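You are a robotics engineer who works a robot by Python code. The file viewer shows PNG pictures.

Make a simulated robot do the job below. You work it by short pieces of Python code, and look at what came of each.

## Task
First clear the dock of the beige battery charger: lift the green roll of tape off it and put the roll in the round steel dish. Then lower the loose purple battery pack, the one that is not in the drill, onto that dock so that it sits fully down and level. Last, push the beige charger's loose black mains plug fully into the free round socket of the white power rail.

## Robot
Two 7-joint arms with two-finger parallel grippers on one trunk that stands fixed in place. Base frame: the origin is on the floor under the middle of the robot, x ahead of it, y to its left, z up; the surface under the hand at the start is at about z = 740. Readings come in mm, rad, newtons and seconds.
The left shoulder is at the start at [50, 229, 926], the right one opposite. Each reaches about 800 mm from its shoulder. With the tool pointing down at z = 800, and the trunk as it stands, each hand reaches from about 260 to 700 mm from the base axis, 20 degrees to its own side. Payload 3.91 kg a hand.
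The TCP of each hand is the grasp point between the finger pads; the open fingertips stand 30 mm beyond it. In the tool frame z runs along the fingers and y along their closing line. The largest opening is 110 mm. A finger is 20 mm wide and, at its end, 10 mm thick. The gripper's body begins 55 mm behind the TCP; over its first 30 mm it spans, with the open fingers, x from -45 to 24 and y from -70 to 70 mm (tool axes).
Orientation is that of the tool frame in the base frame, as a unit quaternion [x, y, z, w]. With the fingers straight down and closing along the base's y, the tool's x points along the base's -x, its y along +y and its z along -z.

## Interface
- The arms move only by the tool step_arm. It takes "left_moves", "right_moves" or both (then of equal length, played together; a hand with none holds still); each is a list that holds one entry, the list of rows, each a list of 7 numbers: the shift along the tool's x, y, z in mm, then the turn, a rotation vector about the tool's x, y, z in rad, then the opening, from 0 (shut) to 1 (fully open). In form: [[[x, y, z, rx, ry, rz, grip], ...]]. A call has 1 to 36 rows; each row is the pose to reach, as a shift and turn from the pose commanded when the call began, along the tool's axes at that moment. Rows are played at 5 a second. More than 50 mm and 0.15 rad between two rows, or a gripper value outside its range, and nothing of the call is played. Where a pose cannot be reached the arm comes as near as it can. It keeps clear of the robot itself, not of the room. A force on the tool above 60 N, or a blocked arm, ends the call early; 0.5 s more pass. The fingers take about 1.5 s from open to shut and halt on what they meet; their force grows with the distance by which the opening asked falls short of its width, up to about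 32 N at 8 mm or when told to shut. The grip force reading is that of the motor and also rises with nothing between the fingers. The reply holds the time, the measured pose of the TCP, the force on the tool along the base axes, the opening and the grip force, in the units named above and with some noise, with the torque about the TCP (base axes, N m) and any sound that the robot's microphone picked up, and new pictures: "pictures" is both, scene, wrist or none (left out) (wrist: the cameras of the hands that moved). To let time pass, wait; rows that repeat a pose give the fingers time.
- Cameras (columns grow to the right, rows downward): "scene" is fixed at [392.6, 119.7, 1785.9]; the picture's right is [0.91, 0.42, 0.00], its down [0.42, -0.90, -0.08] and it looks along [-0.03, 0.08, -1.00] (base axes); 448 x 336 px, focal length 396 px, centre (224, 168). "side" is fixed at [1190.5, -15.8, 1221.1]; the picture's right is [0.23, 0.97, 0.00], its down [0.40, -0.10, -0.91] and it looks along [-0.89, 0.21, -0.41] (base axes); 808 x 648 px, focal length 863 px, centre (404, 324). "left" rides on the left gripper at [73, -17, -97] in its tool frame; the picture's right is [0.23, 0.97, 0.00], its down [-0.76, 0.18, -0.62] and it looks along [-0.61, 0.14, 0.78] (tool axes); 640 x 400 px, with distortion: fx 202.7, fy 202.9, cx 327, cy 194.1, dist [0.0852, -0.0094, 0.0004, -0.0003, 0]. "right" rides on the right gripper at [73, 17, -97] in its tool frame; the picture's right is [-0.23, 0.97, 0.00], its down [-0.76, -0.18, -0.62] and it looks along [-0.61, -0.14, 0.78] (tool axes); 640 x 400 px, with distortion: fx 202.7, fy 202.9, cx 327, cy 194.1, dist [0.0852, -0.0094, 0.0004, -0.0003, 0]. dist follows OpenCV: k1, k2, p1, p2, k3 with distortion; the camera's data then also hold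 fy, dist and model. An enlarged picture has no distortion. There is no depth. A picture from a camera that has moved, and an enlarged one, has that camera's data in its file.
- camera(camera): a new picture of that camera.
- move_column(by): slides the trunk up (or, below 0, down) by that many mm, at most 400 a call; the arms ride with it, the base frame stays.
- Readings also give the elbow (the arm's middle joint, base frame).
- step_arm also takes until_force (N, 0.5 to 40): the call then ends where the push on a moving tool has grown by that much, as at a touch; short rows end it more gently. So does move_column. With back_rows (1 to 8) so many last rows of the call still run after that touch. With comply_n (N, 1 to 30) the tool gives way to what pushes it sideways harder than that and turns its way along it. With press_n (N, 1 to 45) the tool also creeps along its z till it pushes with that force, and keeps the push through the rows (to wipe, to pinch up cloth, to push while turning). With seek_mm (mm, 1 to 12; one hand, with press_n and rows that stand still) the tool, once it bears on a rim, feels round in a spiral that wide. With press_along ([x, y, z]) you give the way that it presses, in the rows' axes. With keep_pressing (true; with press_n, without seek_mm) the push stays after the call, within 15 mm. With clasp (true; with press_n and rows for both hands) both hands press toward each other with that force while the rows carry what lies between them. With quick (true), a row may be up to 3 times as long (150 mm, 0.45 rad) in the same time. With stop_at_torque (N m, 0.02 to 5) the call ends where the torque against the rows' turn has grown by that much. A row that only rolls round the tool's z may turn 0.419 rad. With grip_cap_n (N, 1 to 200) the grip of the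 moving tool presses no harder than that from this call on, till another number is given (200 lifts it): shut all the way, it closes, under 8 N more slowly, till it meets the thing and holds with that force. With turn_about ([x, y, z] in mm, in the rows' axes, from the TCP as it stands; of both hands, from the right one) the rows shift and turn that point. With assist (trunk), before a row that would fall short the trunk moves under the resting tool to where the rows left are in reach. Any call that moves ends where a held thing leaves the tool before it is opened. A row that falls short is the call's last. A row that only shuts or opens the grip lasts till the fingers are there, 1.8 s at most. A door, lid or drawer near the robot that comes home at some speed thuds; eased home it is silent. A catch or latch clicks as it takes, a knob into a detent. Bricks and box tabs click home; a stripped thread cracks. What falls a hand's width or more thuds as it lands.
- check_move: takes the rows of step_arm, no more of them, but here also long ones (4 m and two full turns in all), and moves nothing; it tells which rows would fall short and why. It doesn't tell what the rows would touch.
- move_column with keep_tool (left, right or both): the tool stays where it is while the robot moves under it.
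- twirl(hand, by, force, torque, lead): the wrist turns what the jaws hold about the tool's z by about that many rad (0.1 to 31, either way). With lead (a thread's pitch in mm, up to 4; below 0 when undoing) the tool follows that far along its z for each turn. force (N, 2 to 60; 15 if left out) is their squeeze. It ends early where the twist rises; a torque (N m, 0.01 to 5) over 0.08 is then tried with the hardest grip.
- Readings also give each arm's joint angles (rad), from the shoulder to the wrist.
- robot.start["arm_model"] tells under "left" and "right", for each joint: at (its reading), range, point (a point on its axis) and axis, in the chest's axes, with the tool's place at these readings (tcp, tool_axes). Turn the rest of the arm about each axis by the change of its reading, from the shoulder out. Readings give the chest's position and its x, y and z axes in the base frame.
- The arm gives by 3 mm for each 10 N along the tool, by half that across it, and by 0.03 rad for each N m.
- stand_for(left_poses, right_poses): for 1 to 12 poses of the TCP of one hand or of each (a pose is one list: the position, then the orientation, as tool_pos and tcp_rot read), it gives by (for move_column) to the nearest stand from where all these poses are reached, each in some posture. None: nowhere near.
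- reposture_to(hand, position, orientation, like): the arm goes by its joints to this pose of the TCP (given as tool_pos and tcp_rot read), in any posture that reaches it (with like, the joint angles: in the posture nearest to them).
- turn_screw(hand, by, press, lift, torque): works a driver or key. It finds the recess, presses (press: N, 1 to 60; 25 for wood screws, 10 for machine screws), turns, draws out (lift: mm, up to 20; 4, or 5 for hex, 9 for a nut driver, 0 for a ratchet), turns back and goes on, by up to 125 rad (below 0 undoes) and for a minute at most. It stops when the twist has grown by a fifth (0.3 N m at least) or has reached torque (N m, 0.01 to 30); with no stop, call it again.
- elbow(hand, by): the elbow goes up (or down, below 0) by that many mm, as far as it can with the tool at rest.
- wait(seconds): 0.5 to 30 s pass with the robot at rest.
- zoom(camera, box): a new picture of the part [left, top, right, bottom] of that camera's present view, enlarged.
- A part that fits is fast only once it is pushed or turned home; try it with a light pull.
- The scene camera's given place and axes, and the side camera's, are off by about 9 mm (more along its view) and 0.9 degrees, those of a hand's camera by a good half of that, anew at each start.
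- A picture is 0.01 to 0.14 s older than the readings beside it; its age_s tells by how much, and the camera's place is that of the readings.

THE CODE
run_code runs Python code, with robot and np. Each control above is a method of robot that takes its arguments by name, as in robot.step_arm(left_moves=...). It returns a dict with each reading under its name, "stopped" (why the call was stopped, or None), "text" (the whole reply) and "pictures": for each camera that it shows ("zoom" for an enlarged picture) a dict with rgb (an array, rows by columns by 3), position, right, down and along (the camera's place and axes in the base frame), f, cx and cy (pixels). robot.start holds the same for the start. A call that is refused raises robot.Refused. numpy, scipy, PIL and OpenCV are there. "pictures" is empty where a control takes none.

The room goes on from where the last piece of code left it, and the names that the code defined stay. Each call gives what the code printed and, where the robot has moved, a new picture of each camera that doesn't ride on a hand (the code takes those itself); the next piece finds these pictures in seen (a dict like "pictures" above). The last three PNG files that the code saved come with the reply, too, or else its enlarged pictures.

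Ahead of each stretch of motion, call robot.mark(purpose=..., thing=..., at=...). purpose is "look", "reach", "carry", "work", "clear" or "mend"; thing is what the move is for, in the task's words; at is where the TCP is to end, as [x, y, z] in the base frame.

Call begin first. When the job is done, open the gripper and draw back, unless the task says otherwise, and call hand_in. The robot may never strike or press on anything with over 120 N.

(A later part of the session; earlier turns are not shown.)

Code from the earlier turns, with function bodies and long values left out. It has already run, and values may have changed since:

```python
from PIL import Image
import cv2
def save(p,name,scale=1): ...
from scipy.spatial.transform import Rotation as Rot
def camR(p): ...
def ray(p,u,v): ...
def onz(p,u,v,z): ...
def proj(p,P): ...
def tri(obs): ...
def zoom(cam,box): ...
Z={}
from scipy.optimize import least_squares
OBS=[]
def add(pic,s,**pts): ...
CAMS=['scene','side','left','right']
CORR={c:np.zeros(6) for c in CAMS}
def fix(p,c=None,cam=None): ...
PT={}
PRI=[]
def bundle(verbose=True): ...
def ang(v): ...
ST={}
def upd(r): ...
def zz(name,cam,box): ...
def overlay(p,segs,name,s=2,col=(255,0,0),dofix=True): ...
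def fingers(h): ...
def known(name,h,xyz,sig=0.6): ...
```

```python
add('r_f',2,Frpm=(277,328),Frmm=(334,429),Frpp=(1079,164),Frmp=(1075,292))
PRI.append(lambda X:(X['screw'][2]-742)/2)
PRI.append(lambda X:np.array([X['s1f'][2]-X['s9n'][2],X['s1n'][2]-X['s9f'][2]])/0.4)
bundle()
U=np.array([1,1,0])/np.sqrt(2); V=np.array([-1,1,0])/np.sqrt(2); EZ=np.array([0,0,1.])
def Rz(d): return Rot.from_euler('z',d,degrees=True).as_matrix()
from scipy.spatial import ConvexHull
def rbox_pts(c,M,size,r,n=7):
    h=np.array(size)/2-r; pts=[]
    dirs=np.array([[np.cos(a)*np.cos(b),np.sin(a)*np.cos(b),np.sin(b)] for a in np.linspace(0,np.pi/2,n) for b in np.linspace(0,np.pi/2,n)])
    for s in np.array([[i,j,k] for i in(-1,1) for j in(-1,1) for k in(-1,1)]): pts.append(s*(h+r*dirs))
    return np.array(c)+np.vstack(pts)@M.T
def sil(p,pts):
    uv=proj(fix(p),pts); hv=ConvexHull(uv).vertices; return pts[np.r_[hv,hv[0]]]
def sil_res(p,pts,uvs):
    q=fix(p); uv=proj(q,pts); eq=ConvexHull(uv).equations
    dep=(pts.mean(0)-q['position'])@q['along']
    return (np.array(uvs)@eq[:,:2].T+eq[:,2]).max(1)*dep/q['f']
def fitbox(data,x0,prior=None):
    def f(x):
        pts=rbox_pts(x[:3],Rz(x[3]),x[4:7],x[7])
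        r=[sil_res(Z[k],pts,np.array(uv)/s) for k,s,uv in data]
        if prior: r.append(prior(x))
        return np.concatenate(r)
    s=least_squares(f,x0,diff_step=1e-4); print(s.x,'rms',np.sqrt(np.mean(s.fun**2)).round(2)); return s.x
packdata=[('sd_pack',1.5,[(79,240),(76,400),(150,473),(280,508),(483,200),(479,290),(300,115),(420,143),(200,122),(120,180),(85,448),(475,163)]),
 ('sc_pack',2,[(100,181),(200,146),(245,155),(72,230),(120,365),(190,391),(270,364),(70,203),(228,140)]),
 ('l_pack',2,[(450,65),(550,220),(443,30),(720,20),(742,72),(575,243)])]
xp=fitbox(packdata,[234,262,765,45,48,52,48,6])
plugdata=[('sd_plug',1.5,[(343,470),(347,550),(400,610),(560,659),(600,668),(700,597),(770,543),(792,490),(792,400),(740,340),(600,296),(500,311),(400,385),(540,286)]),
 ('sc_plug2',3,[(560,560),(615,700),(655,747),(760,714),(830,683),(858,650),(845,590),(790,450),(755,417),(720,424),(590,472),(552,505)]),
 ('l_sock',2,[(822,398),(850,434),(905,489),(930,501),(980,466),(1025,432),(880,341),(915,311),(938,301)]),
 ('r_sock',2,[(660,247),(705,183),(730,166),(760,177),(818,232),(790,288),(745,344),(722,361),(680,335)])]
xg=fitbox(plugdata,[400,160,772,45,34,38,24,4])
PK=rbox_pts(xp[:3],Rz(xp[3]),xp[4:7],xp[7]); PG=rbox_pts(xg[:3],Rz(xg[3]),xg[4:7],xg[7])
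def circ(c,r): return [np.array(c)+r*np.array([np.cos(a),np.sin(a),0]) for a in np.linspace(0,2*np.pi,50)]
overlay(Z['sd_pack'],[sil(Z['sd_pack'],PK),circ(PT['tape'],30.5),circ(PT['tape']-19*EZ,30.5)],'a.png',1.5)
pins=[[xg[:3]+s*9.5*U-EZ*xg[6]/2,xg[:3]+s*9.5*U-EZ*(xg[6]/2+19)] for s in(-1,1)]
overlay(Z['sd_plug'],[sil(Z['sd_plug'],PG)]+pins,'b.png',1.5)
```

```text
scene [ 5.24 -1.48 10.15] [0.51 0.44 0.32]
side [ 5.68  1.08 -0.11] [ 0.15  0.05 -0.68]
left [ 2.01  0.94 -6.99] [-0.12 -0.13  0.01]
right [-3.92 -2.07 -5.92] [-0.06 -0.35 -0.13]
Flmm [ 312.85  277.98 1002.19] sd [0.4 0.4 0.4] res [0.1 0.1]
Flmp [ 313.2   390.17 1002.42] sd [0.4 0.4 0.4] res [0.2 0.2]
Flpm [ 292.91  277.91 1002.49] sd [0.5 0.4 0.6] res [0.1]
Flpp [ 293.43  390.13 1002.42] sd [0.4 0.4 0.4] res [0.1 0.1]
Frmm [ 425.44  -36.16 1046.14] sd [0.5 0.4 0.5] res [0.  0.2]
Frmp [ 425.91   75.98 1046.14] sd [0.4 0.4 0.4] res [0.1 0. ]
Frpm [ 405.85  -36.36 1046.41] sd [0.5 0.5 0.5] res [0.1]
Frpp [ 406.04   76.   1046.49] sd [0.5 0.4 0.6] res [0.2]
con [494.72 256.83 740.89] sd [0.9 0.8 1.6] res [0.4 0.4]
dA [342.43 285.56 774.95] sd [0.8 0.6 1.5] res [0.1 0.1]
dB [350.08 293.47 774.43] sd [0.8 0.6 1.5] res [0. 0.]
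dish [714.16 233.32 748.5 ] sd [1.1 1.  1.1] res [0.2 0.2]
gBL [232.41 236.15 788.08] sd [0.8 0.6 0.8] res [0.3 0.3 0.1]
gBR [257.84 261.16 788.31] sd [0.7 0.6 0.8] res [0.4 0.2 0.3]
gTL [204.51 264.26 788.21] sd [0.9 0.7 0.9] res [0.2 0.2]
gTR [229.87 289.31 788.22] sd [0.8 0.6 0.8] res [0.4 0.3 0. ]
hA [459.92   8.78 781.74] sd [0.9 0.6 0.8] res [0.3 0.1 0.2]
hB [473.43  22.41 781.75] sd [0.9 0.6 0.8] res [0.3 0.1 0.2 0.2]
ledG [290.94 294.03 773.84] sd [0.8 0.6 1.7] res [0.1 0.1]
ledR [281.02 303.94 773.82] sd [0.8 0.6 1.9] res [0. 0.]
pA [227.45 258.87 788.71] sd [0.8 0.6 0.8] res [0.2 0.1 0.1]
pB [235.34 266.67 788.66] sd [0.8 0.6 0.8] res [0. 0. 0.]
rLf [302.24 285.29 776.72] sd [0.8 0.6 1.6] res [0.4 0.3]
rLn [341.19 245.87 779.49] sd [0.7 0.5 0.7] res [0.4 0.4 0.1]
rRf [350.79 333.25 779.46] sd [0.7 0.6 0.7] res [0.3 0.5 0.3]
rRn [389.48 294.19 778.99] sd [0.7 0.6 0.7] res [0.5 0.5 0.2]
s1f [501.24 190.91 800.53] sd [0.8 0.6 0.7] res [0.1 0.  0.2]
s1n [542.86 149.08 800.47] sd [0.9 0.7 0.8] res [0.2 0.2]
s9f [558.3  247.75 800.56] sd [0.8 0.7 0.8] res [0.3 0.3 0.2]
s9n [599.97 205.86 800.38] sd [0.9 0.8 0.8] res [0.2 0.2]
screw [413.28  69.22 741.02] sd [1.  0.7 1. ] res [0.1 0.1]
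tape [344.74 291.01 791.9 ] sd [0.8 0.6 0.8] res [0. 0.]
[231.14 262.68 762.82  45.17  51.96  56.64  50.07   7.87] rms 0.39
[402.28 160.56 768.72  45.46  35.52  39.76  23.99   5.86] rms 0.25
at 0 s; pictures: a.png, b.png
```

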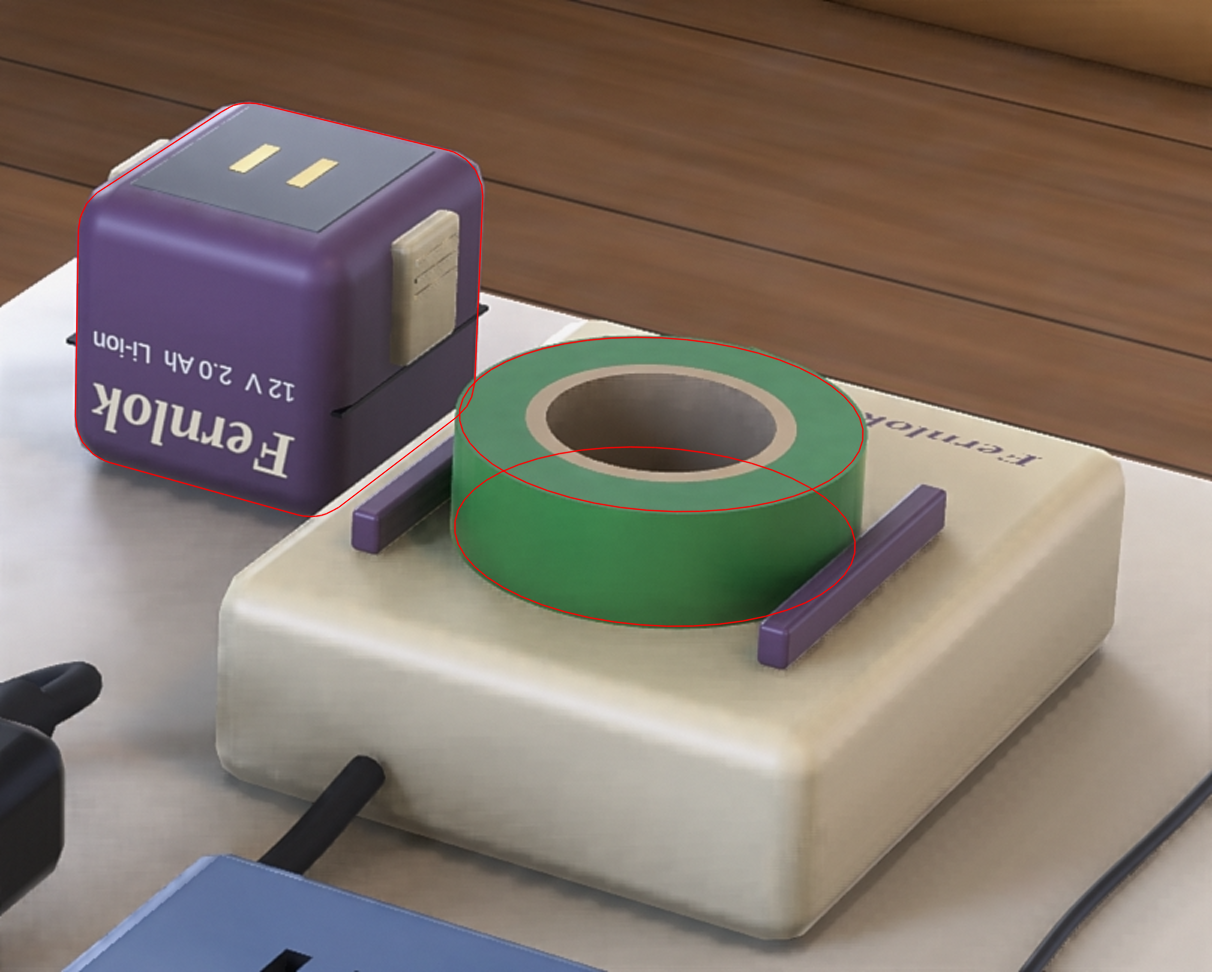

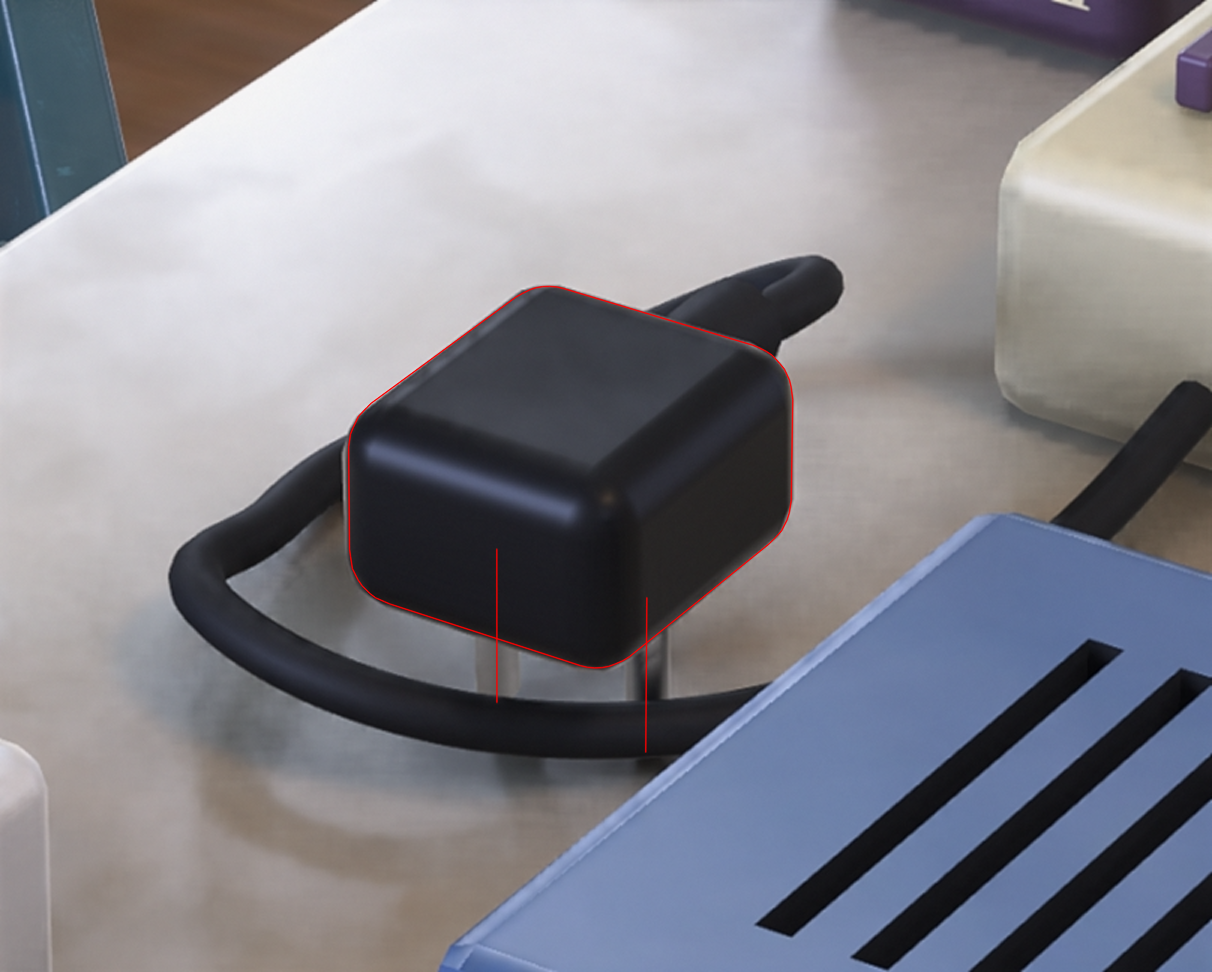

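```python
def onplane(p,u,v,P0,n):
    o,d=ray(fix(p),u,v); return o+d*((P0-o)@n)/(d@n)
pc=xp[:3].copy(); dock=(PT['dA']+PT['dB'])/2; dock[2]=773
def uvz(P,o): return np.array([(P-o)@U,(P-o)@V,P[2]])
print('button',[uvz(onplane(Z['sd_pack'],a/1.5,b/1.5,pc+29.5*U,U),pc) for a,b in[(410,252),(459,216),(408,366),(456,328)]])
print('table +v edge rel pack',[uvz(onz(fix(Z['l_pack']),a/2,b/2,738),pc) for a,b in[(922,0),(1253,793)]], uvz(onz(fix(Z['sc_pack']),0,86/2,738),pc))
print('table -u edge',[uvz(onz(fix(Z['l_pack']),a/2,b/2,738),pc) for a,b in[(196,0),(0,206)]])
print('dock rel pack',uvz(dock,pc))
xc=fitbox([('sd_pack',1.5,[(218,700),(300,805),(700,920),(900,845),(1080,668),(1120,550),(1000,420),(300,523)]),('sc_pack',2,[(400,325),(470,510),(600,553),(780,482),(800,350),(720,140),(600,80),(500,116)]),('l_pack',2,[(500,443),(700,293),(800,325),(900,520),(850,635),(700,725),(480,588),(580,715)])],[338,298,755,45,100,120,35,6])
print('charger centre rel dock',uvz(xc[:3],dock),'front',uvz(xc[:3],dock)[1]+xc[5]/2)
def fitcirc(data,x0):
    def f(x):
        return [np.linalg.norm(onz(fix(Z[k]),a/s,b/s,x[2])[:2]-x[:2])-x[3] for k,s,uv in data for a,b in uv]
    s=least_squares(f,x0); print(s.x,np.abs(s.fun).max()); return s.x
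dfloor=fitcirc([('sc_dish',2,[(459,350),(310,195),(315,495),(163,345),(410,237),(415,452)]),('sd_dish',1.5,[(680,623),(432,780),(1026,860),(900,685),(520,660)])],[716,233,741,64])
drim=fitcirc([('sc_dish',2,[(514,350),(330,164),(335,531),(149,345)]),('sd_dish',1.5,[(680,489),(383,690),(1104,775),(900,535),(500,527),(1000,935)])],[716,233,775,77])
print('blue box',[onz(fix(Z['sc_plug']),a/3,b/3,800) for a,b in[(665,277),(1070,127),(1195,443),(790,596)]])
AM=robot.start['arm_model']
def fk(h,q,cz=925.1,full=False):
    m=AM[h]; R=np.eye(3); t=np.zeros(3); pts=[]
    for i in range(7):
        p=np.array(m['point'][i]); a=np.array(m['axis'][i]); a=a/np.linalg.norm(a)
        pts.append(R@p+t)
        Ri=Rot.from_rotvec(a*(q[i]-m['at'][i])).as_matrix()
        t=t+R@(p-Ri@p); R=R@Ri
    o=np.array([0,0,cz]); P=R@np.array(m['tcp'])+t+o; M=R@np.array(m['tool_axes']).T
    return (P,M,np.array(pts)+o) if full else (P,M)
def ik(h,P,M,cz,q0,w=0.5):
    rg=np.array(AM[h]['range']); mid=rg.mean(1); half=(rg[:,1]-rg[:,0])/2
    def f(q):
        p,m=fk(h,q,cz); return np.r_[p-P,300*Rot.from_matrix(m@M.T).as_rotvec(),w*((q-mid)/half)**3]
    s=least_squares(f,np.clip(q0,rg[:,0]+1e-3,rg[:,1]-1e-3),bounds=(rg[:,0],rg[:,1]),max_nfev=60)
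    return s.x,np.linalg.norm(s.fun[:6])
Rd=np.diag([-1.,1,-1])
def Rt(yaw,tilt=0,roll=0): return Rz(yaw)@Rot.from_euler('y',-tilt,degrees=True).as_matrix()@Rd@Rz(roll)
rng=np.random.default_rng(0)
def sols(h,P,M,cz,n=6):
    rg=np.array(AM[h]['range']); out=[]
    for i in range(n):
        q,e=ik(h,P,M,cz,rng.uniform(rg[:,0],rg[:,1])*0.8,w=3)
        if e<1 and not any(np.abs(q-o).max()<0.3 for o in out): out.append(q)
    return out
for cz in(926,1076,1176):
    for nm,P,M in[('pick',np.r_[(pc+25*V)[:2],757],Rt(-45,90)),('place',np.r_[(dock+25*V)[:2],804],Rt(-45,90,180))]:
        for q in sols('left',P,M,cz): print(cz,nm,q,fk('left',q,cz,True)[2][3].round())
```

```text
button [array([ 29.5 ,  -9.61, 783.7 ]), array([ 29.5 ,   7.17, 783.92]), array([ 29.5 ,  -8.78, 762.8 ]), array([ 29.5 ,   7.76, 763.29])]
table +v edge rel pack [array([ 29.8 ,  75.22, 738.  ]), array([291.57,  73.8 , 738.  ])] [-32.85  74.43 738.  ]
table -u edge [array([-69.  , -82.87, 738.  ]), array([ -69.32, -164.44,  738.  ])]
dock rel pack [100.38 -62.42 773.  ]
[337.67 298.13 754.94  44.62 100.12 120.41  37.05   7.13] rms 0.47
charger centre rel dock [  0.02  12.16 754.94] front 72.36735320987327
[714.44 233.9  750.13  63.27] 0.6729739060847066
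[714.08 234.03 778.83  75.73] 0.7882157404379768
blue box [array([469.71, 188.48, 800.  ]), array([560.37, 278.21, 800.  ]), array([630.31, 208.44, 800.  ]), array([540.42, 119.01, 800.  ])]
926 pick [ 0.07  2.   -1.5   2.42  0.89  1.19 -0.23] [  43.  519. 1037.]
926 pick [-0.81  0.01  0.91  2.42 -0.99  1.35  1.81] [-166.  249.  704.]
926 place [ 0.14  2.05 -1.06  2.31 -2.08 -0.99  0.16] [  42.  512. 1054.]
926 place [ 1.44  2.01 -1.98  2.31  0.4   0.6  -2.39] [-66. 517. 934.]
926 place [-0.42  0.36  0.78  2.31  1.96 -1.16  2.18] [-54. 352. 661.]
1076 pick [-0.84  0.12  0.56  1.97 -0.98  1.28  1.27] [-167.  276.  859.]
1076 pick [-0.77  0.02  0.64  1.97  2.07 -1.38 -1.81] [-155.  247.  844.]
1076 pick [ 2.63  1.67  2.21  1.97  0.81  1.13 -0.26] [  37.  536. 1029.]
1076 pick [-0.15  1.49 -1.32  1.97  0.85  1.16 -0.28] [  48.  536. 1030.]
1076 place [-0.54  0.31  0.53  1.96 -1.08  1.13 -1.55] [-85. 332. 816.]
1076 place [-0.48  0.22  0.59  1.96  1.98 -1.22  1.64] [-75. 307. 803.]
1176 pick [ 0.26  1.18 -1.82  1.57 -2.22 -1.31  2.86] [  80.  508. 1043.]
1176 pick [ 2.75  2.02  2.2   1.57  0.58  1.12 -0.07] [   4.  502. 1035.]
1176 pick [-0.76  0.35  0.24  1.57 -0.71  1.18  0.85] [-136.  340.  954.]
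1176 pick [-0.33  1.14 -1.04  1.57  0.63  1.14 -0.1 ] [  13.  504. 1036.]
1176 place [ 0.36  1.28 -1.56  1.61 -2.3  -1.08  0.02] [  89.  520. 1074.]
1176 place [-0.42  0.21  0.49  1.61  2.02 -1.28  1.32] [-57. 302. 894.]
1176 place [ 1.04  1.16 -2.46  1.61  1.15  1.3   3.  ] [ 159.  509. 1095.]
at 0 s; pictures: none, as the robot has not moved
```

```python
del PRI[1]
bundle(False)
for n in('tape','dish','dA','dB','pA','pB','hA','hB'): print(n,PT[n])
from scipy.interpolate import CubicSpline, PchipInterpolator
from scipy.spatial.transform import Slerp
from scipy.special import comb
CMD={h:[ST[h][0].copy(),Rd.copy(),1.0] for h in('left','right')}
def bez(C,t):
    C=np.array(C,float); n=len(C)-1
    return sum(comb(n,i)*((1-t)**(n-i)*t**i)[:,None]*C[i] for i in range(n+1))
def sm(t,a=0,b=1):
    x=np.clip((t-a)/(b-a),0,1); return x*x*(3-2*x)
def timed(P,M,G,vmax=40,wmax=0.13,acc=3,dec=3):
    R=Rot.from_matrix(M)
    ds=np.maximum(np.linalg.norm(np.diff(P,axis=0),axis=1)/vmax,(R[:-1].inv()*R[1:]).magnitude()/wmax)+1e-9
    s=np.r_[0,np.cumsum(ds)]; n=1
    while True:
        i=np.arange(n); w=np.minimum(1,np.minimum((i+.7)/acc,(n-i-.3)/dec))
        if w.sum()>=s[-1]: break
        n+=1
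    si=np.clip(np.cumsum(w)/w.sum()*s[-1],0,s[-1]); Ms=Slerp(s,R)(si).as_matrix()
    return [(np.array([np.interp(x,s,P[:,k]) for k in range(3)]),m,float(np.interp(x,s,G))) for x,m in zip(si,Ms)]
def path(start,ctrl,M1=None,g1=None,rot=(0,1),gr=(0,1),**kw):
    P0,M0,g0=start; M1=M0 if M1 is None else M1; g1=g0 if g1 is None else g1
    t=np.linspace(0,1,400); P=bez([P0]+list(ctrl),t)
    rv=Rot.from_matrix(M0.T@M1).as_rotvec(); M=M0@Rot.from_rotvec(sm(t,*rot)[:,None]*rv).as_matrix()
    return timed(P,M,g0+(g1-g0)*sm(t,*gr),**kw)
def rows(h,poses):
    P0,M0,_=CMD[h]
    return [[float(a) for a in np.r_[M0.T@(P-P0),Rot.from_matrix(M0.T@M).as_rotvec(),np.clip(g,0,1)]] for P,M,g in poses]
def check(h,poses):
    k=int(np.ceil(len(poses)/36)); ps=poses[::-1][::k][::-1]
    r=robot.check_move(**{h+'_moves':[rows(h,ps)]}); print(len(ps),'rows:',r['text']); return r
def report(h,r):
    P,M,g,q=ST[h]
    print('t',r['time'],'stopped',r['stopped'],'| pos',P,'err',P-CMD[h][0],'rot err deg',np.degrees(Rot.from_matrix(M@CMD[h][1].T).as_rotvec()),'gap',g,'grip',r[h+'_gripper_force'],'F',r[h+'_wrist_force'],'M',r[h+'_moment'],'q',q,'elbow',r[h+'_elbow'],'chest',ST['chest'],{k:v for k,v in r.items() if 'sound' in k or 'mean' in k})
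def go(h,poses,**kw):
    global LAST
    r=robot.step_arm(**{h+'_moves':[rows(h,poses)]},**kw); upd(r); LAST=r
    CMD[h]=[poses[-1][0].copy(),poses[-1][1].copy(),poses[-1][2]]
    report(h,r)
    if r['stopped'] or 'press_n' in kw: CMD[h][0]=ST[h][0].copy(); print(r['text'])
    return r
tape=PT['tape'].copy()
TILT=16
Mg=Rt(45,TILT); Pg=np.r_[tape[:2],785.5]-23*Mg[:,2]
Ppre=Pg-55*Mg[:,2]
p1=path(CMD['left'],[Ppre-60*Mg[:,2],Ppre],Mg,0.78,rot=(0,.9))
p2=path(p1[-1],[Pg],vmax=25)
dishc=np.array([714.3,234,749.5])
Md=Rt(0,TILT); Pd=dishc+np.array([-10,0,12.5])-23*Md[:,2]
p3=path(p2[-1],[Pg+130*EZ,Pd+170*EZ,Pd],Md,rot=(0.1,.85))
print(Pg,Pd,len(p1),len(p2),len(p3))
check('left',p1+p2+p3)
print(ik('left',Pd,Md,926,np.array([1.8,.3,-1.5,.5,1.6,-1.3,0])))
```

```text
scene [ 4.6  -1.69 10.23] [0.5  0.49 0.33]
side [5.22 0.04 0.38] [ 0.09  0.08 -0.7 ]
left [ 2.02  0.74 -6.97] [-0.2  -0.14  0.02]
right [-3.94 -2.17 -5.9 ] [-0.1  -0.33 -0.1 ]
tape [345.04 291.03 792.16]
dish [714.32 233.19 749.47]
dA [342.74 285.59 775.14]
dB [350.39 293.5  774.63]
pA [227.79 258.96 788.8 ]
pB [235.68 266.74 788.77]
hA [460.11   8.95 782.06]
hB [473.62  22.54 782.09]
[340.56 286.54 807.61] [697.96 234.   784.11] 10 5 15
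30 rows: every row is in reach
(array([ 1.59,  0.28, -1.38,  0.56,  1.34, -1.42,  0.28]), np.float64(0.0008982989668750913))
at 0 s; pictures: scene, side
```

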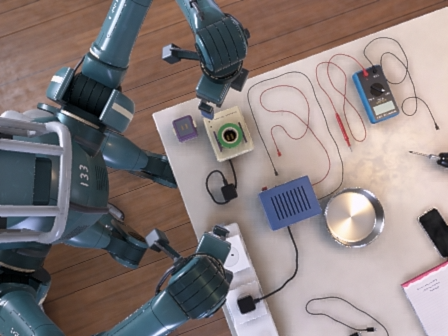

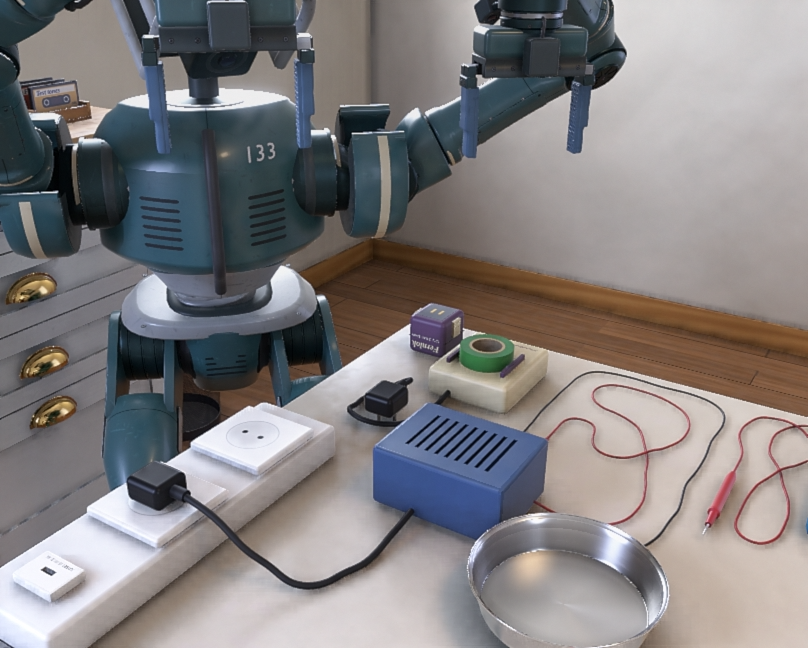

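```python
robot.mark(purpose='reach',thing='green roll of tape',at=Pg.round(1).tolist())
r=go('left',p1)
print(r['text'])
Z['l1']=robot.camera(camera='left')['pictures']['left']; Z['l1']['cam']='left'
PK=rbox_pts(xp[:3],Rz(xp[3]),xp[4:7],xp[7])
overlay(Z['l1'],[circ(tape,31),[PT['ledR']],[PT['ledG']],[PT['rLn']],[PT['rRn']],[PT['rRf']],[PT['con']]],'a.png',2)
overlay(zz('sd1','side',[390,230,590,410]),fingers('left')+[circ(tape,31)],'b.png',1.5)
```

```text
t 2.5 stopped None | pos [330.6 275.1 860.6] err [ 0.76 -0.72  0.12] rot err deg [ 0.05 -0.15 -0.12] gap 85.8 grip 0.1 F [-1.2, -0.3, 0.4] M [-0.01, -0.07, -0.02] q [ 2.51  1.12 -2.11  2.36  1.79 -1.64  1.9 ] elbow [147.0, 501.0, 1038.3] chest [ -0.1   0.1 926.2] {}
time: 2.5
left_tool_pos: [330.6, 275.1, 860.6]
left_tcp_rot: [-0.378, 0.915, 0.053, 0.13]
left_wrist_force: [-1.2, -0.3, 0.4]
left_moment: [-0.01, -0.07, -0.02]
left_finger_gap: 85.8
left_gripper_force: 0.1
left_joint angles: [2.506, 1.124, -2.11, 2.36, 1.794, -1.639, 1.901]
left_elbow: [147.0, 501.0, 1038.3]
right_tool_pos: [415.7, 19.8, 1076.3]
right_tcp_rot: [0.0, 1.0, 0.0, 0.001]
right_wrist_force: [0.2, 0.0, -0.1]
right_moment: [0.01, -0.01, 0.03]
right_finger_gap: 109.9
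right_gripper_force: 0.1
right_joint angles: [2.278, 0.012, -1.489, 0.97, -0.99, 2.007, -2.021]
right_elbow: [285.0, -213.0, 1126.2]
left joints allow a turn about the tool's z of: [4.887, -1.047]
trunk travel left (down, up): [-146.0, 357.0]
chest position: [-0.1, 0.1, 926.2]
chest axes: [[1.0, 0.0, 0.0001], [0.0, 1.0, 0.0], [-0.0001, 0.0, 1.0]]
at 2 s; pictures: scene, side, a.png, b.png
```

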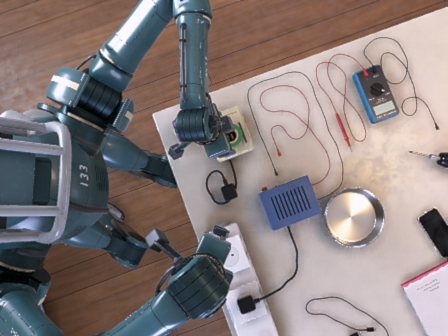

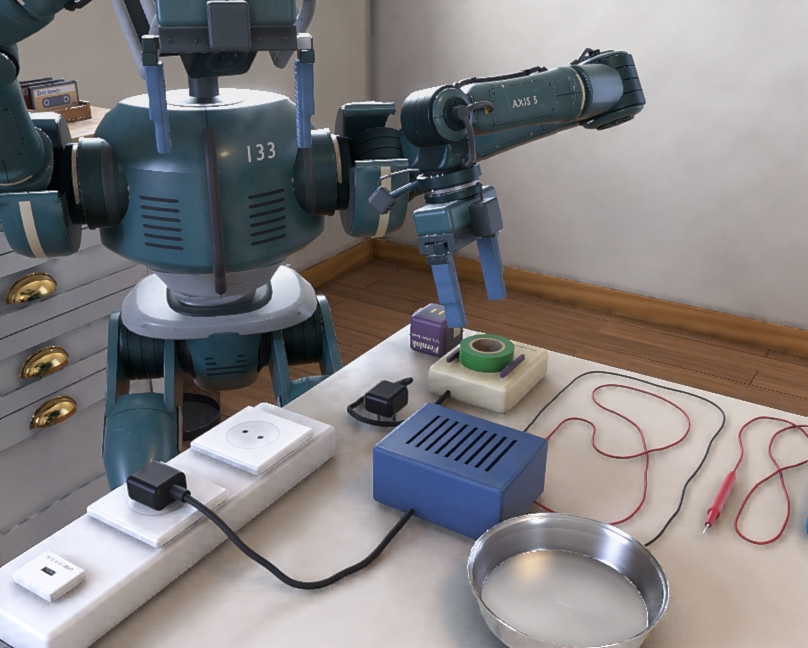

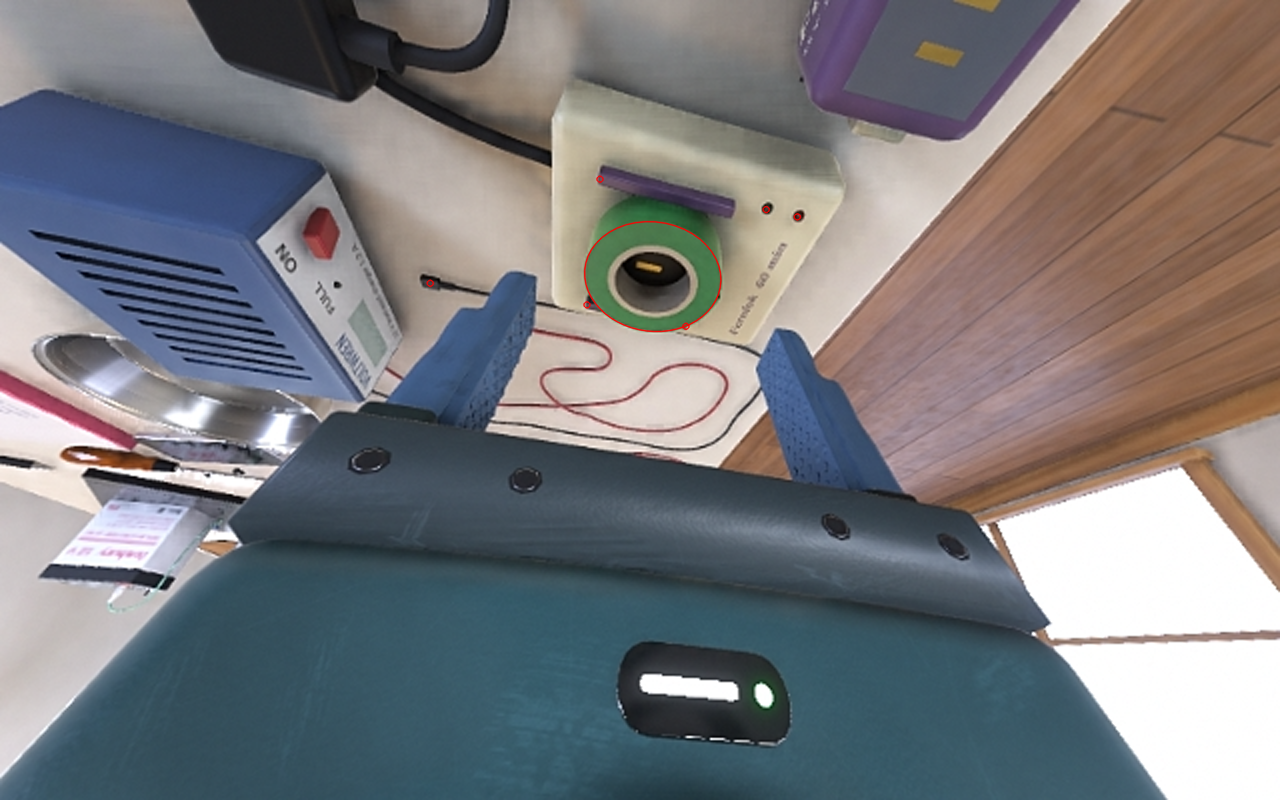

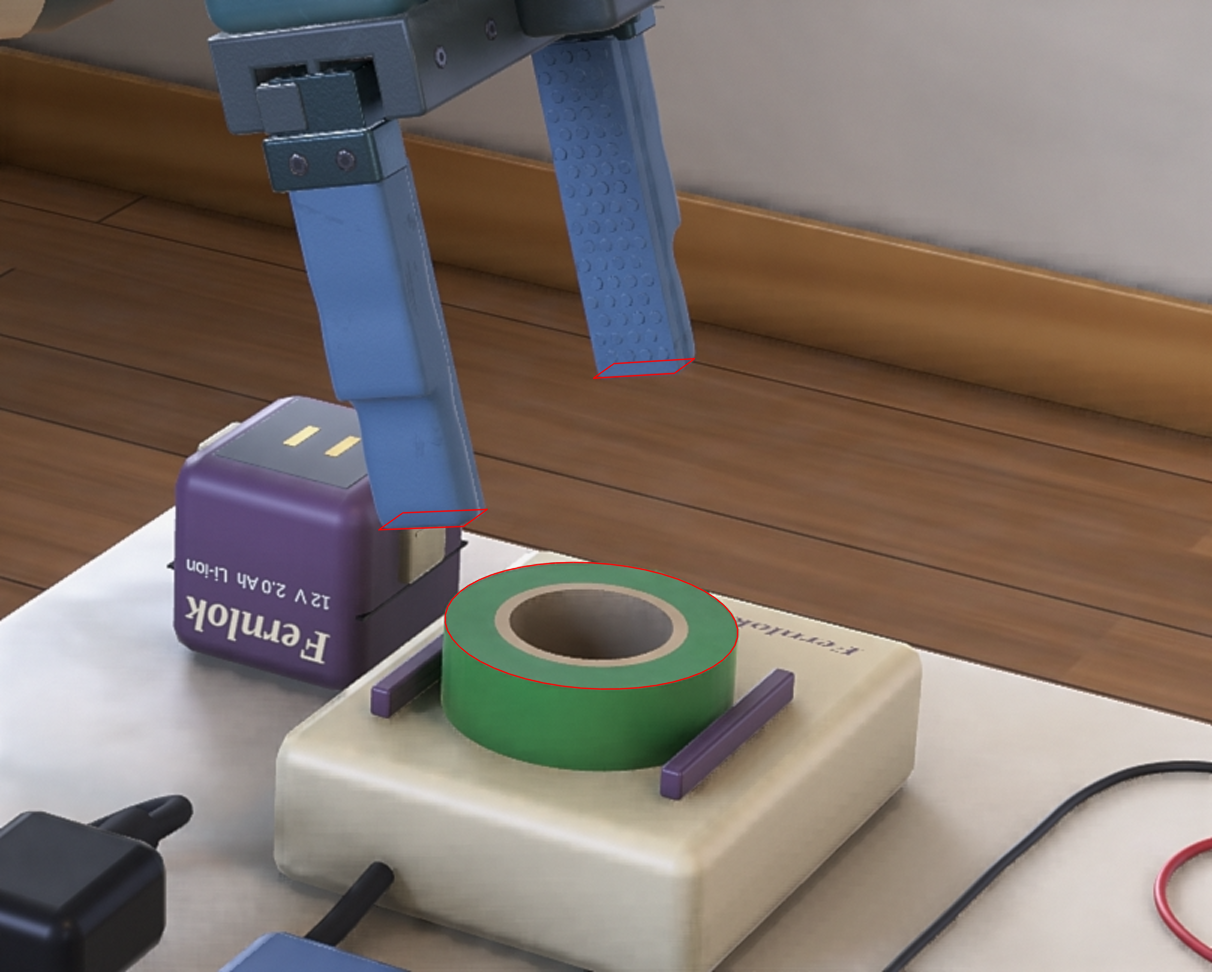

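```python
P,M,g,_=ST['left']
def toolbox(P,M,x,y,z):
    c=np.array([[a,b,d] for a in x for b in y for d in z]); W=P+c@M.T
    return [[W[i],W[j]] for i in range(8) for j in range(i) if bin(i^j).count('1')==1]
overlay(zz('sd_hand','side',[340,70,560,330]),toolbox(P,M,(-45,24),(-70,70),(-55,-85))+toolbox(P,M,(55,100),(-40,0),(-85,-125)),'a.png',1.5)
CMD['left'][0]+=np.array([0.7,-0.8,0])
p2=path(CMD['left'],[Pg],vmax=25)
p2+=[(Pg,Mg,0.0)]
r=go('left',p2,grip_cap_n=18)
save(zz('sd2','side',[390,250,590,410]),'b.png',1)
```

```text
t 5.5 stopped None | pos [340.4 286.2 807.3] err [-0.16 -0.34 -0.31] rot err deg [ 0.13 -0.14  0.15] gap 61.2 grip 18.7 F [0.2, 0.8, 0.5] M [0.05, 0.0, -0.01] q [ 2.35  1.18 -2.15  2.39  1.6  -1.57  1.92] elbow [152.2, 506.5, 1014.2] chest [ -0.1   0.1 925.7] {}
at 6 s; pictures: scene, side, a.png, b.png
```

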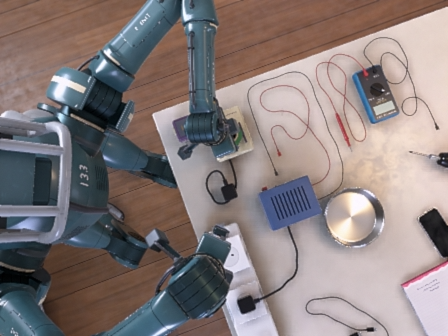

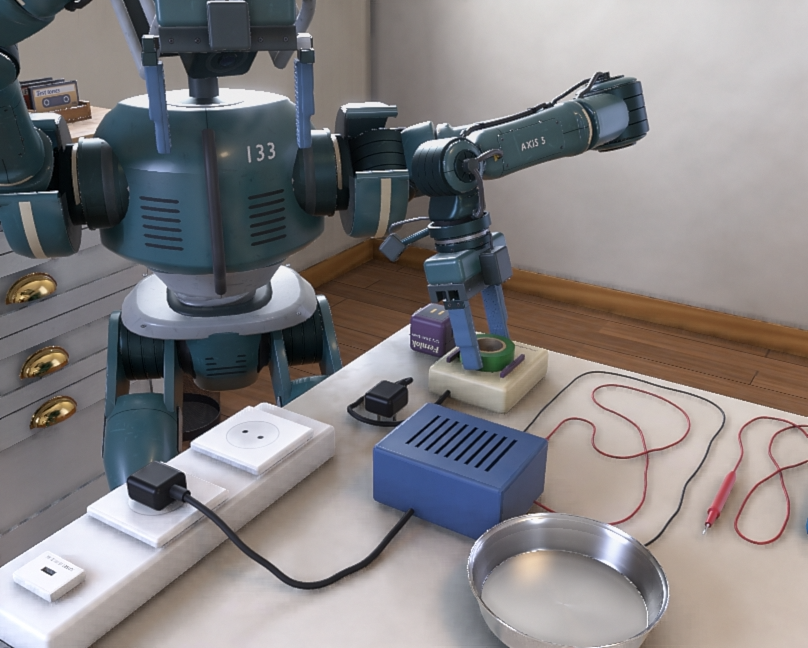

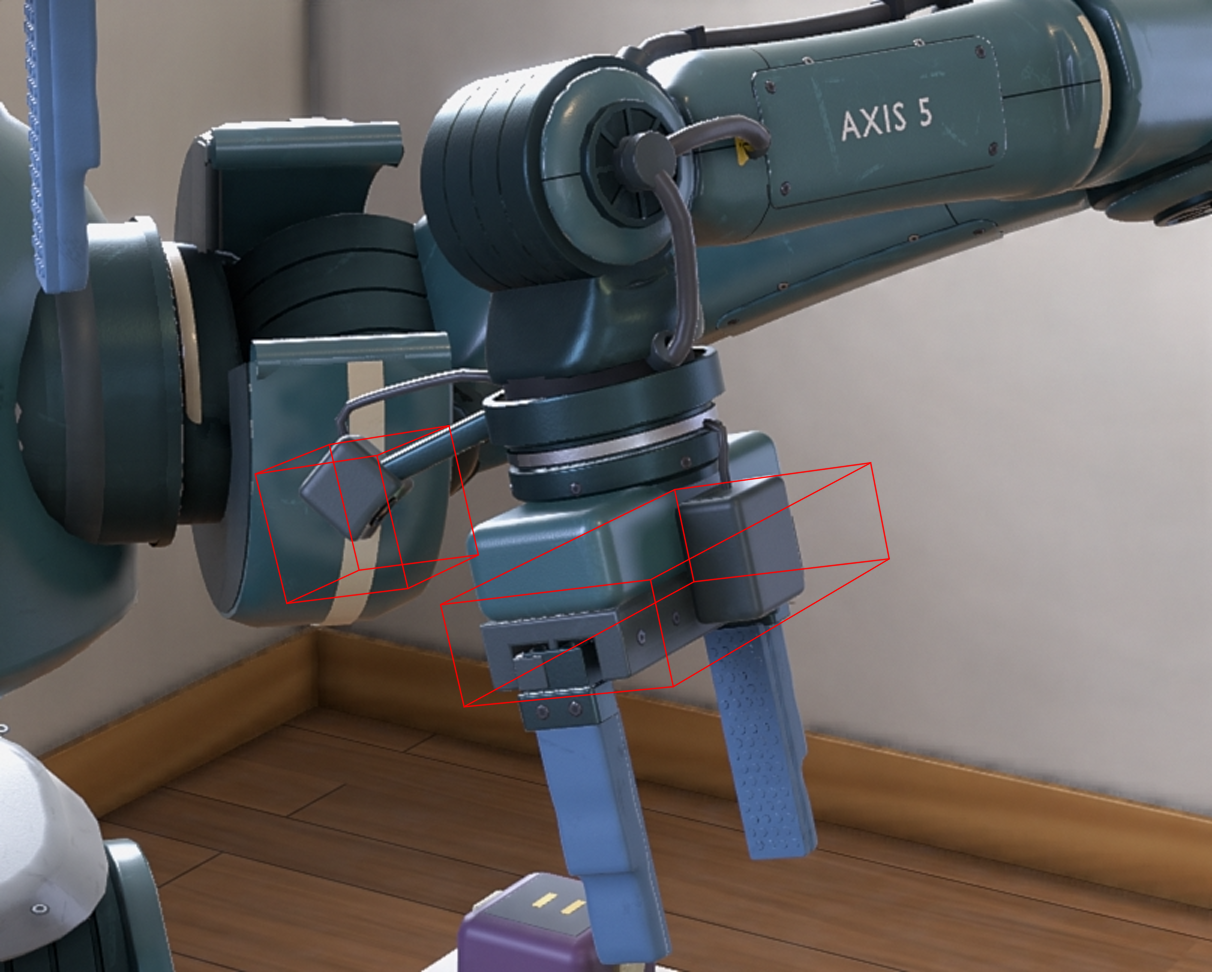

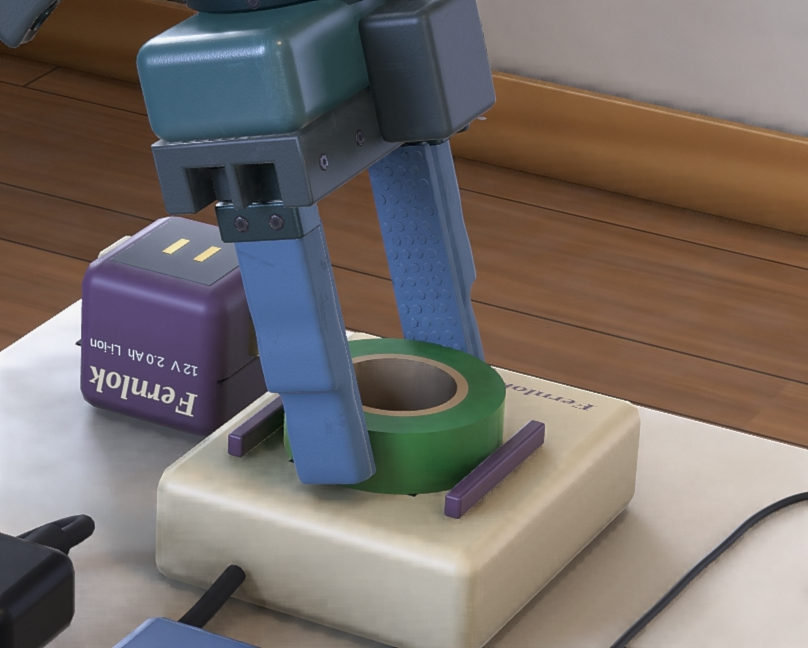

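```python
robot.mark(purpose='carry',thing='green roll of tape',at=Pd.round(1).tolist())
p3=path(CMD['left'],[Pg+150*EZ,Pd+175*EZ,Pd+12*EZ],Md,rot=(0.12,.85))
print([p[0].round().tolist() for p in p3])
r=go('left',p3)
P,M,g,_=ST['left']
tape_t=Mg.T@(tape-Pg); tape_t[1]=0
overlay(zz('sd3','side',[440,400,700,648]),[circ(P+M@tape_t,31),circ(P+M@tape_t-19*EZ,31),circ(dishc,63)],'a.png',1.5)
save(zz('sd_dock','side',[400,290,560,418]),'b.png',1.5)
```

```text
[[341.0, 286.0, 817.0], [346.0, 286.0, 838.0], [364.0, 283.0, 867.0], [394.0, 279.0, 891.0], [429.0, 274.0, 906.0], [466.0, 268.0, 915.0], [504.0, 263.0, 919.0], [542.0, 257.0, 918.0], [579.0, 251.0, 912.0], [616.0, 246.0, 901.0], [650.0, 241.0, 883.0], [677.0, 237.0, 857.0], [693.0, 235.0, 826.0], [698.0, 234.0, 805.0], [698.0, 234.0, 796.0]]
t 8.9 stopped None | pos [698.4 234.5 796.1] err [ 0.44  0.5  -0.01] rot err deg [-0.1   0.13 -0.13] gap 61.2 grip 19.2 F [-0.7, -0.1, 0.6] M [-0.03, 0.01, 0.0] q [ 1.74  0.27 -1.87  0.54  1.8  -1.31  0.26] elbow [349.7, 293.1, 974.6] chest [  0.1  -0.9 926.2] {}
at 9 s; pictures: scene, side, a.png, b.png
```

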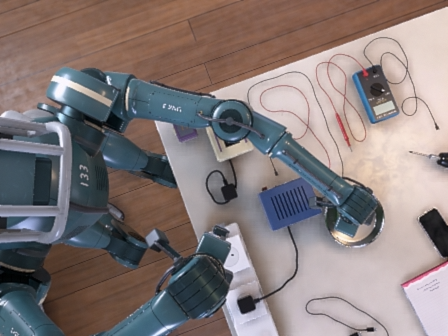

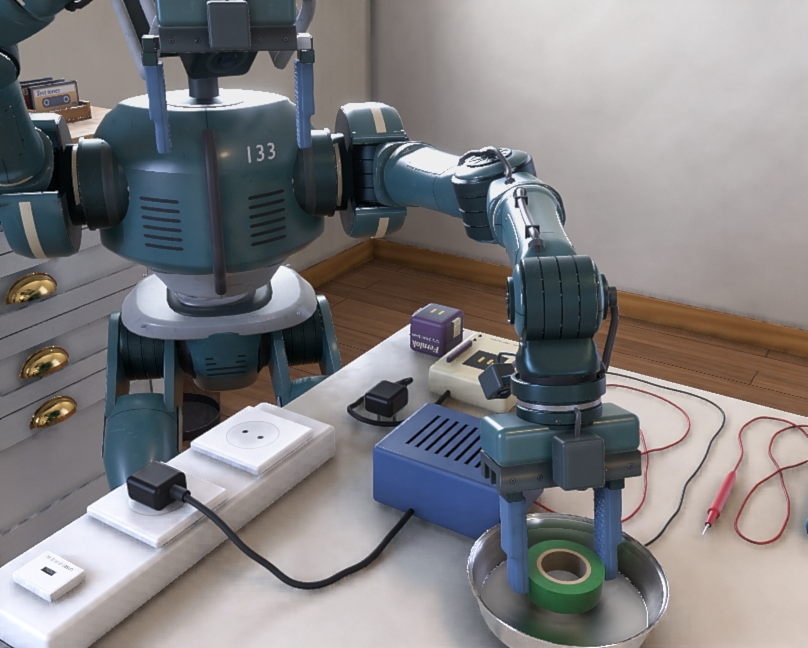

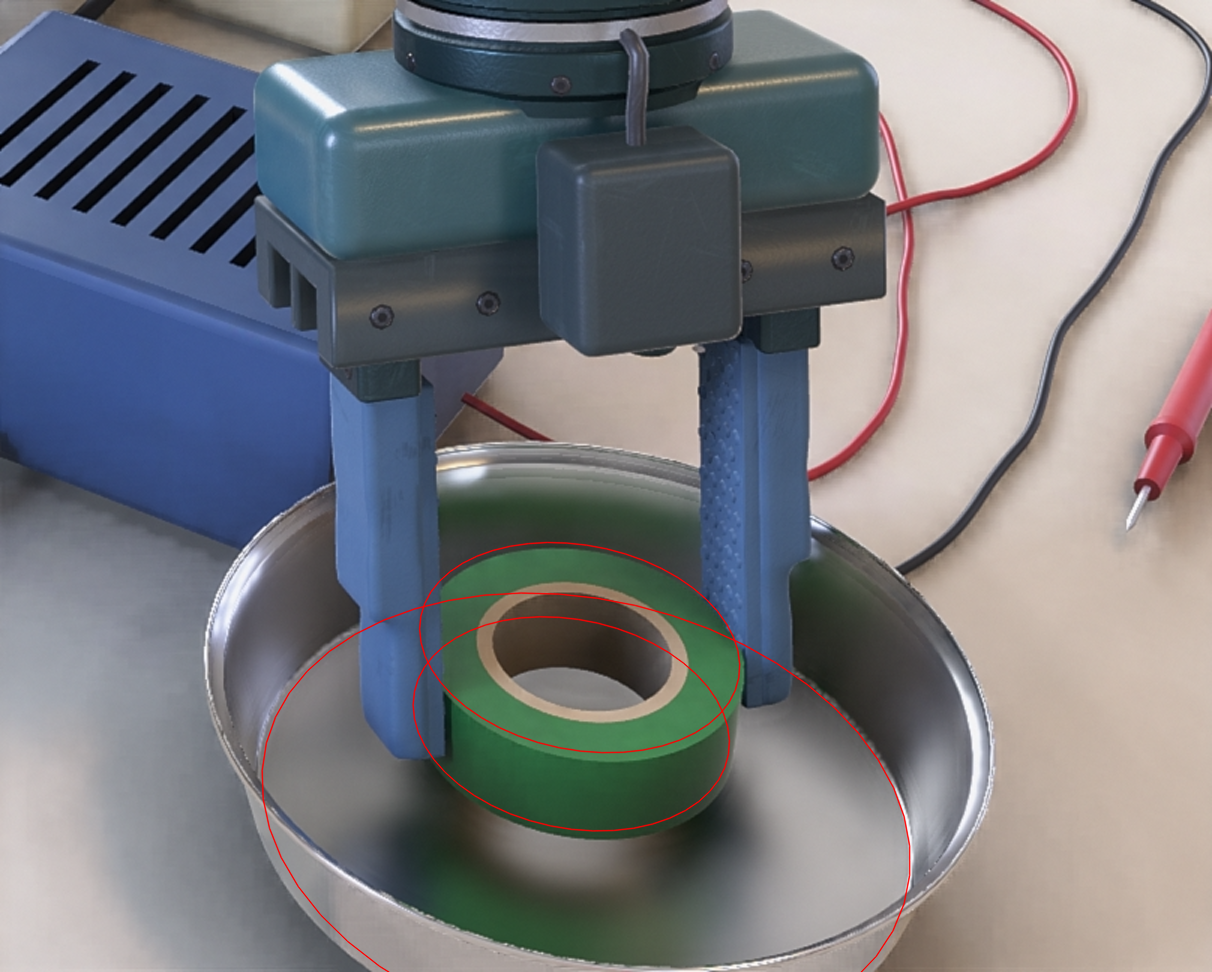

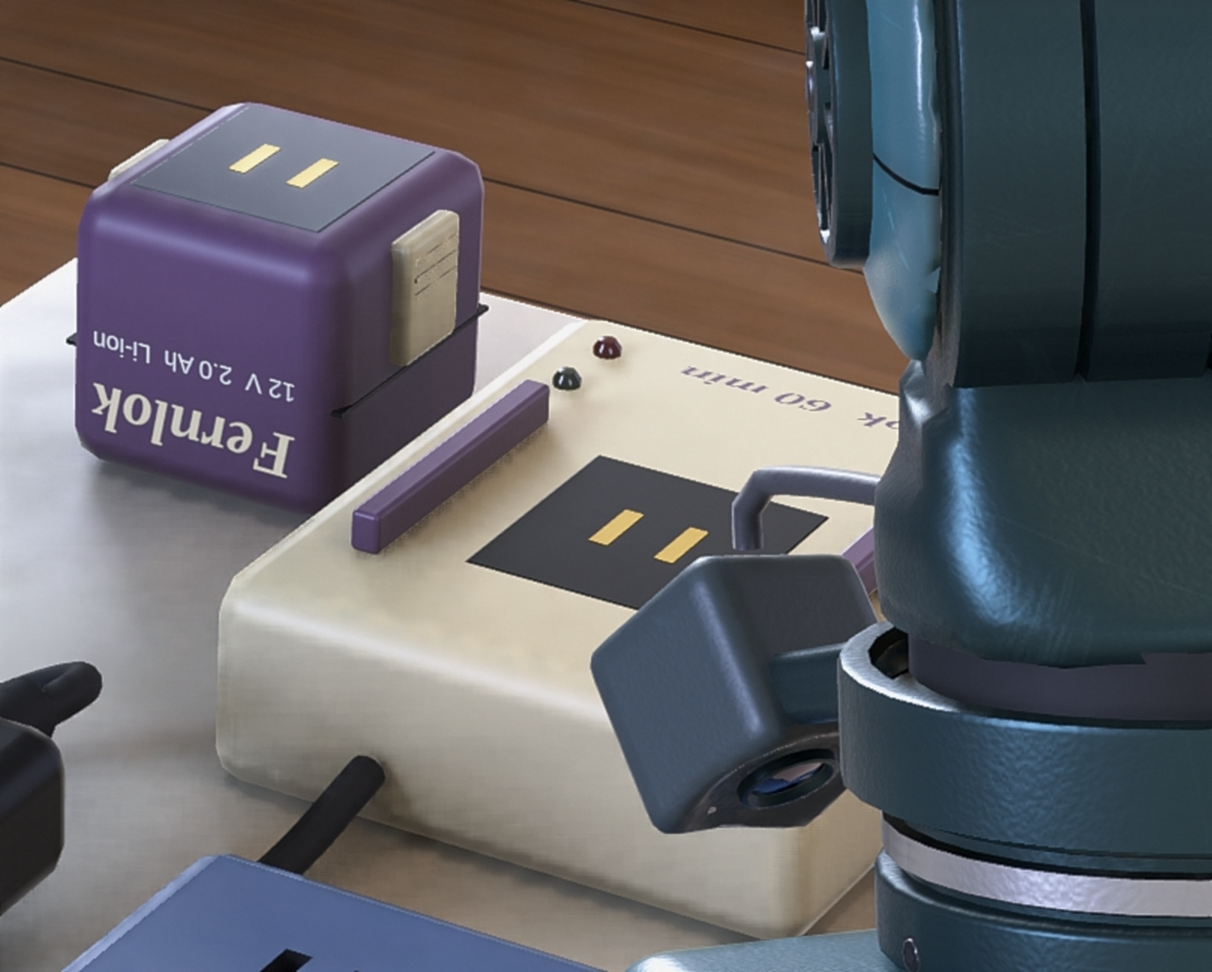

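```python
P0=CMD['left'][0].copy()
r=go('left',[(P0-d*EZ,Md,0.0) for d in(4,7,9,10.5,12,13.5,15,16.5,18)],until_force=3)
save(zz('sd4','side',[440,400,700,648]),'a.png',1)
```

```text
t 10.6 stopped stopped in row 6 (left hand): the force on the tool changed by as much as was asked; the commanded pose now lies on the row's line, as far along as the tool got | pos [698.  233.7 787.9] err [ 0.04 -0.3   9.79] rot err deg [-0.1   0.13 -0.13] gap 61.2 grip 18.9 F [-0.7, 1.7, 0.7] M [-0.02, 0.01, 0.01] q [ 1.72  0.27 -1.86  0.55  1.79 -1.29  0.27] elbow [348.9, 293.6, 964.9] chest [  0.   -0.9 926.1] {}
time: 10.6
left_tool_pos: [698.0, 233.7, 787.9]
left_tcp_rot: [0.001, 0.99, -0.001, 0.138]
left_wrist_force: [-0.7, 1.7, 0.7]
left_moment: [-0.02, 0.01, 0.01]
left_finger_gap: 61.2
left_gripper_force: 18.9
left_joint angles: [1.723, 0.271, -1.864, 0.553, 1.791, -1.295, 0.269]
left_elbow: [348.9, 293.6, 964.9]
right_tool_pos: [415.7, 19.8, 1076.3]
right_tcp_rot: [0.0, 1.0, 0.0, 0.001]
right_wrist_force: [0.7, -1.0, 0.9]
right_moment: [0.02, 0.02, 0.0]
right_finger_gap: 109.9
right_gripper_force: 0.1
right_joint angles: [2.278, 0.01, -1.489, 0.967, -0.99, 2.011, -2.023]
right_elbow: [287.5, -213.7, 1128.4]
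left joints allow a turn about the tool's z of: [3.142, -2.618]
trunk travel left (down, up): [-146.0, 357.0]
chest position: [0.0, -0.9, 926.1]
chest axes: [[1.0, 0.0, 0.0001], [0.0, 1.0, 0.0], [-0.0001, 0.0, 1.0]]
stopped in row 6 (left hand): the force on the tool changed by as much as was asked; the commanded pose now lies on the row's line, as far along as the tool got
at 11 s; pictures: scene, side, a.png
```

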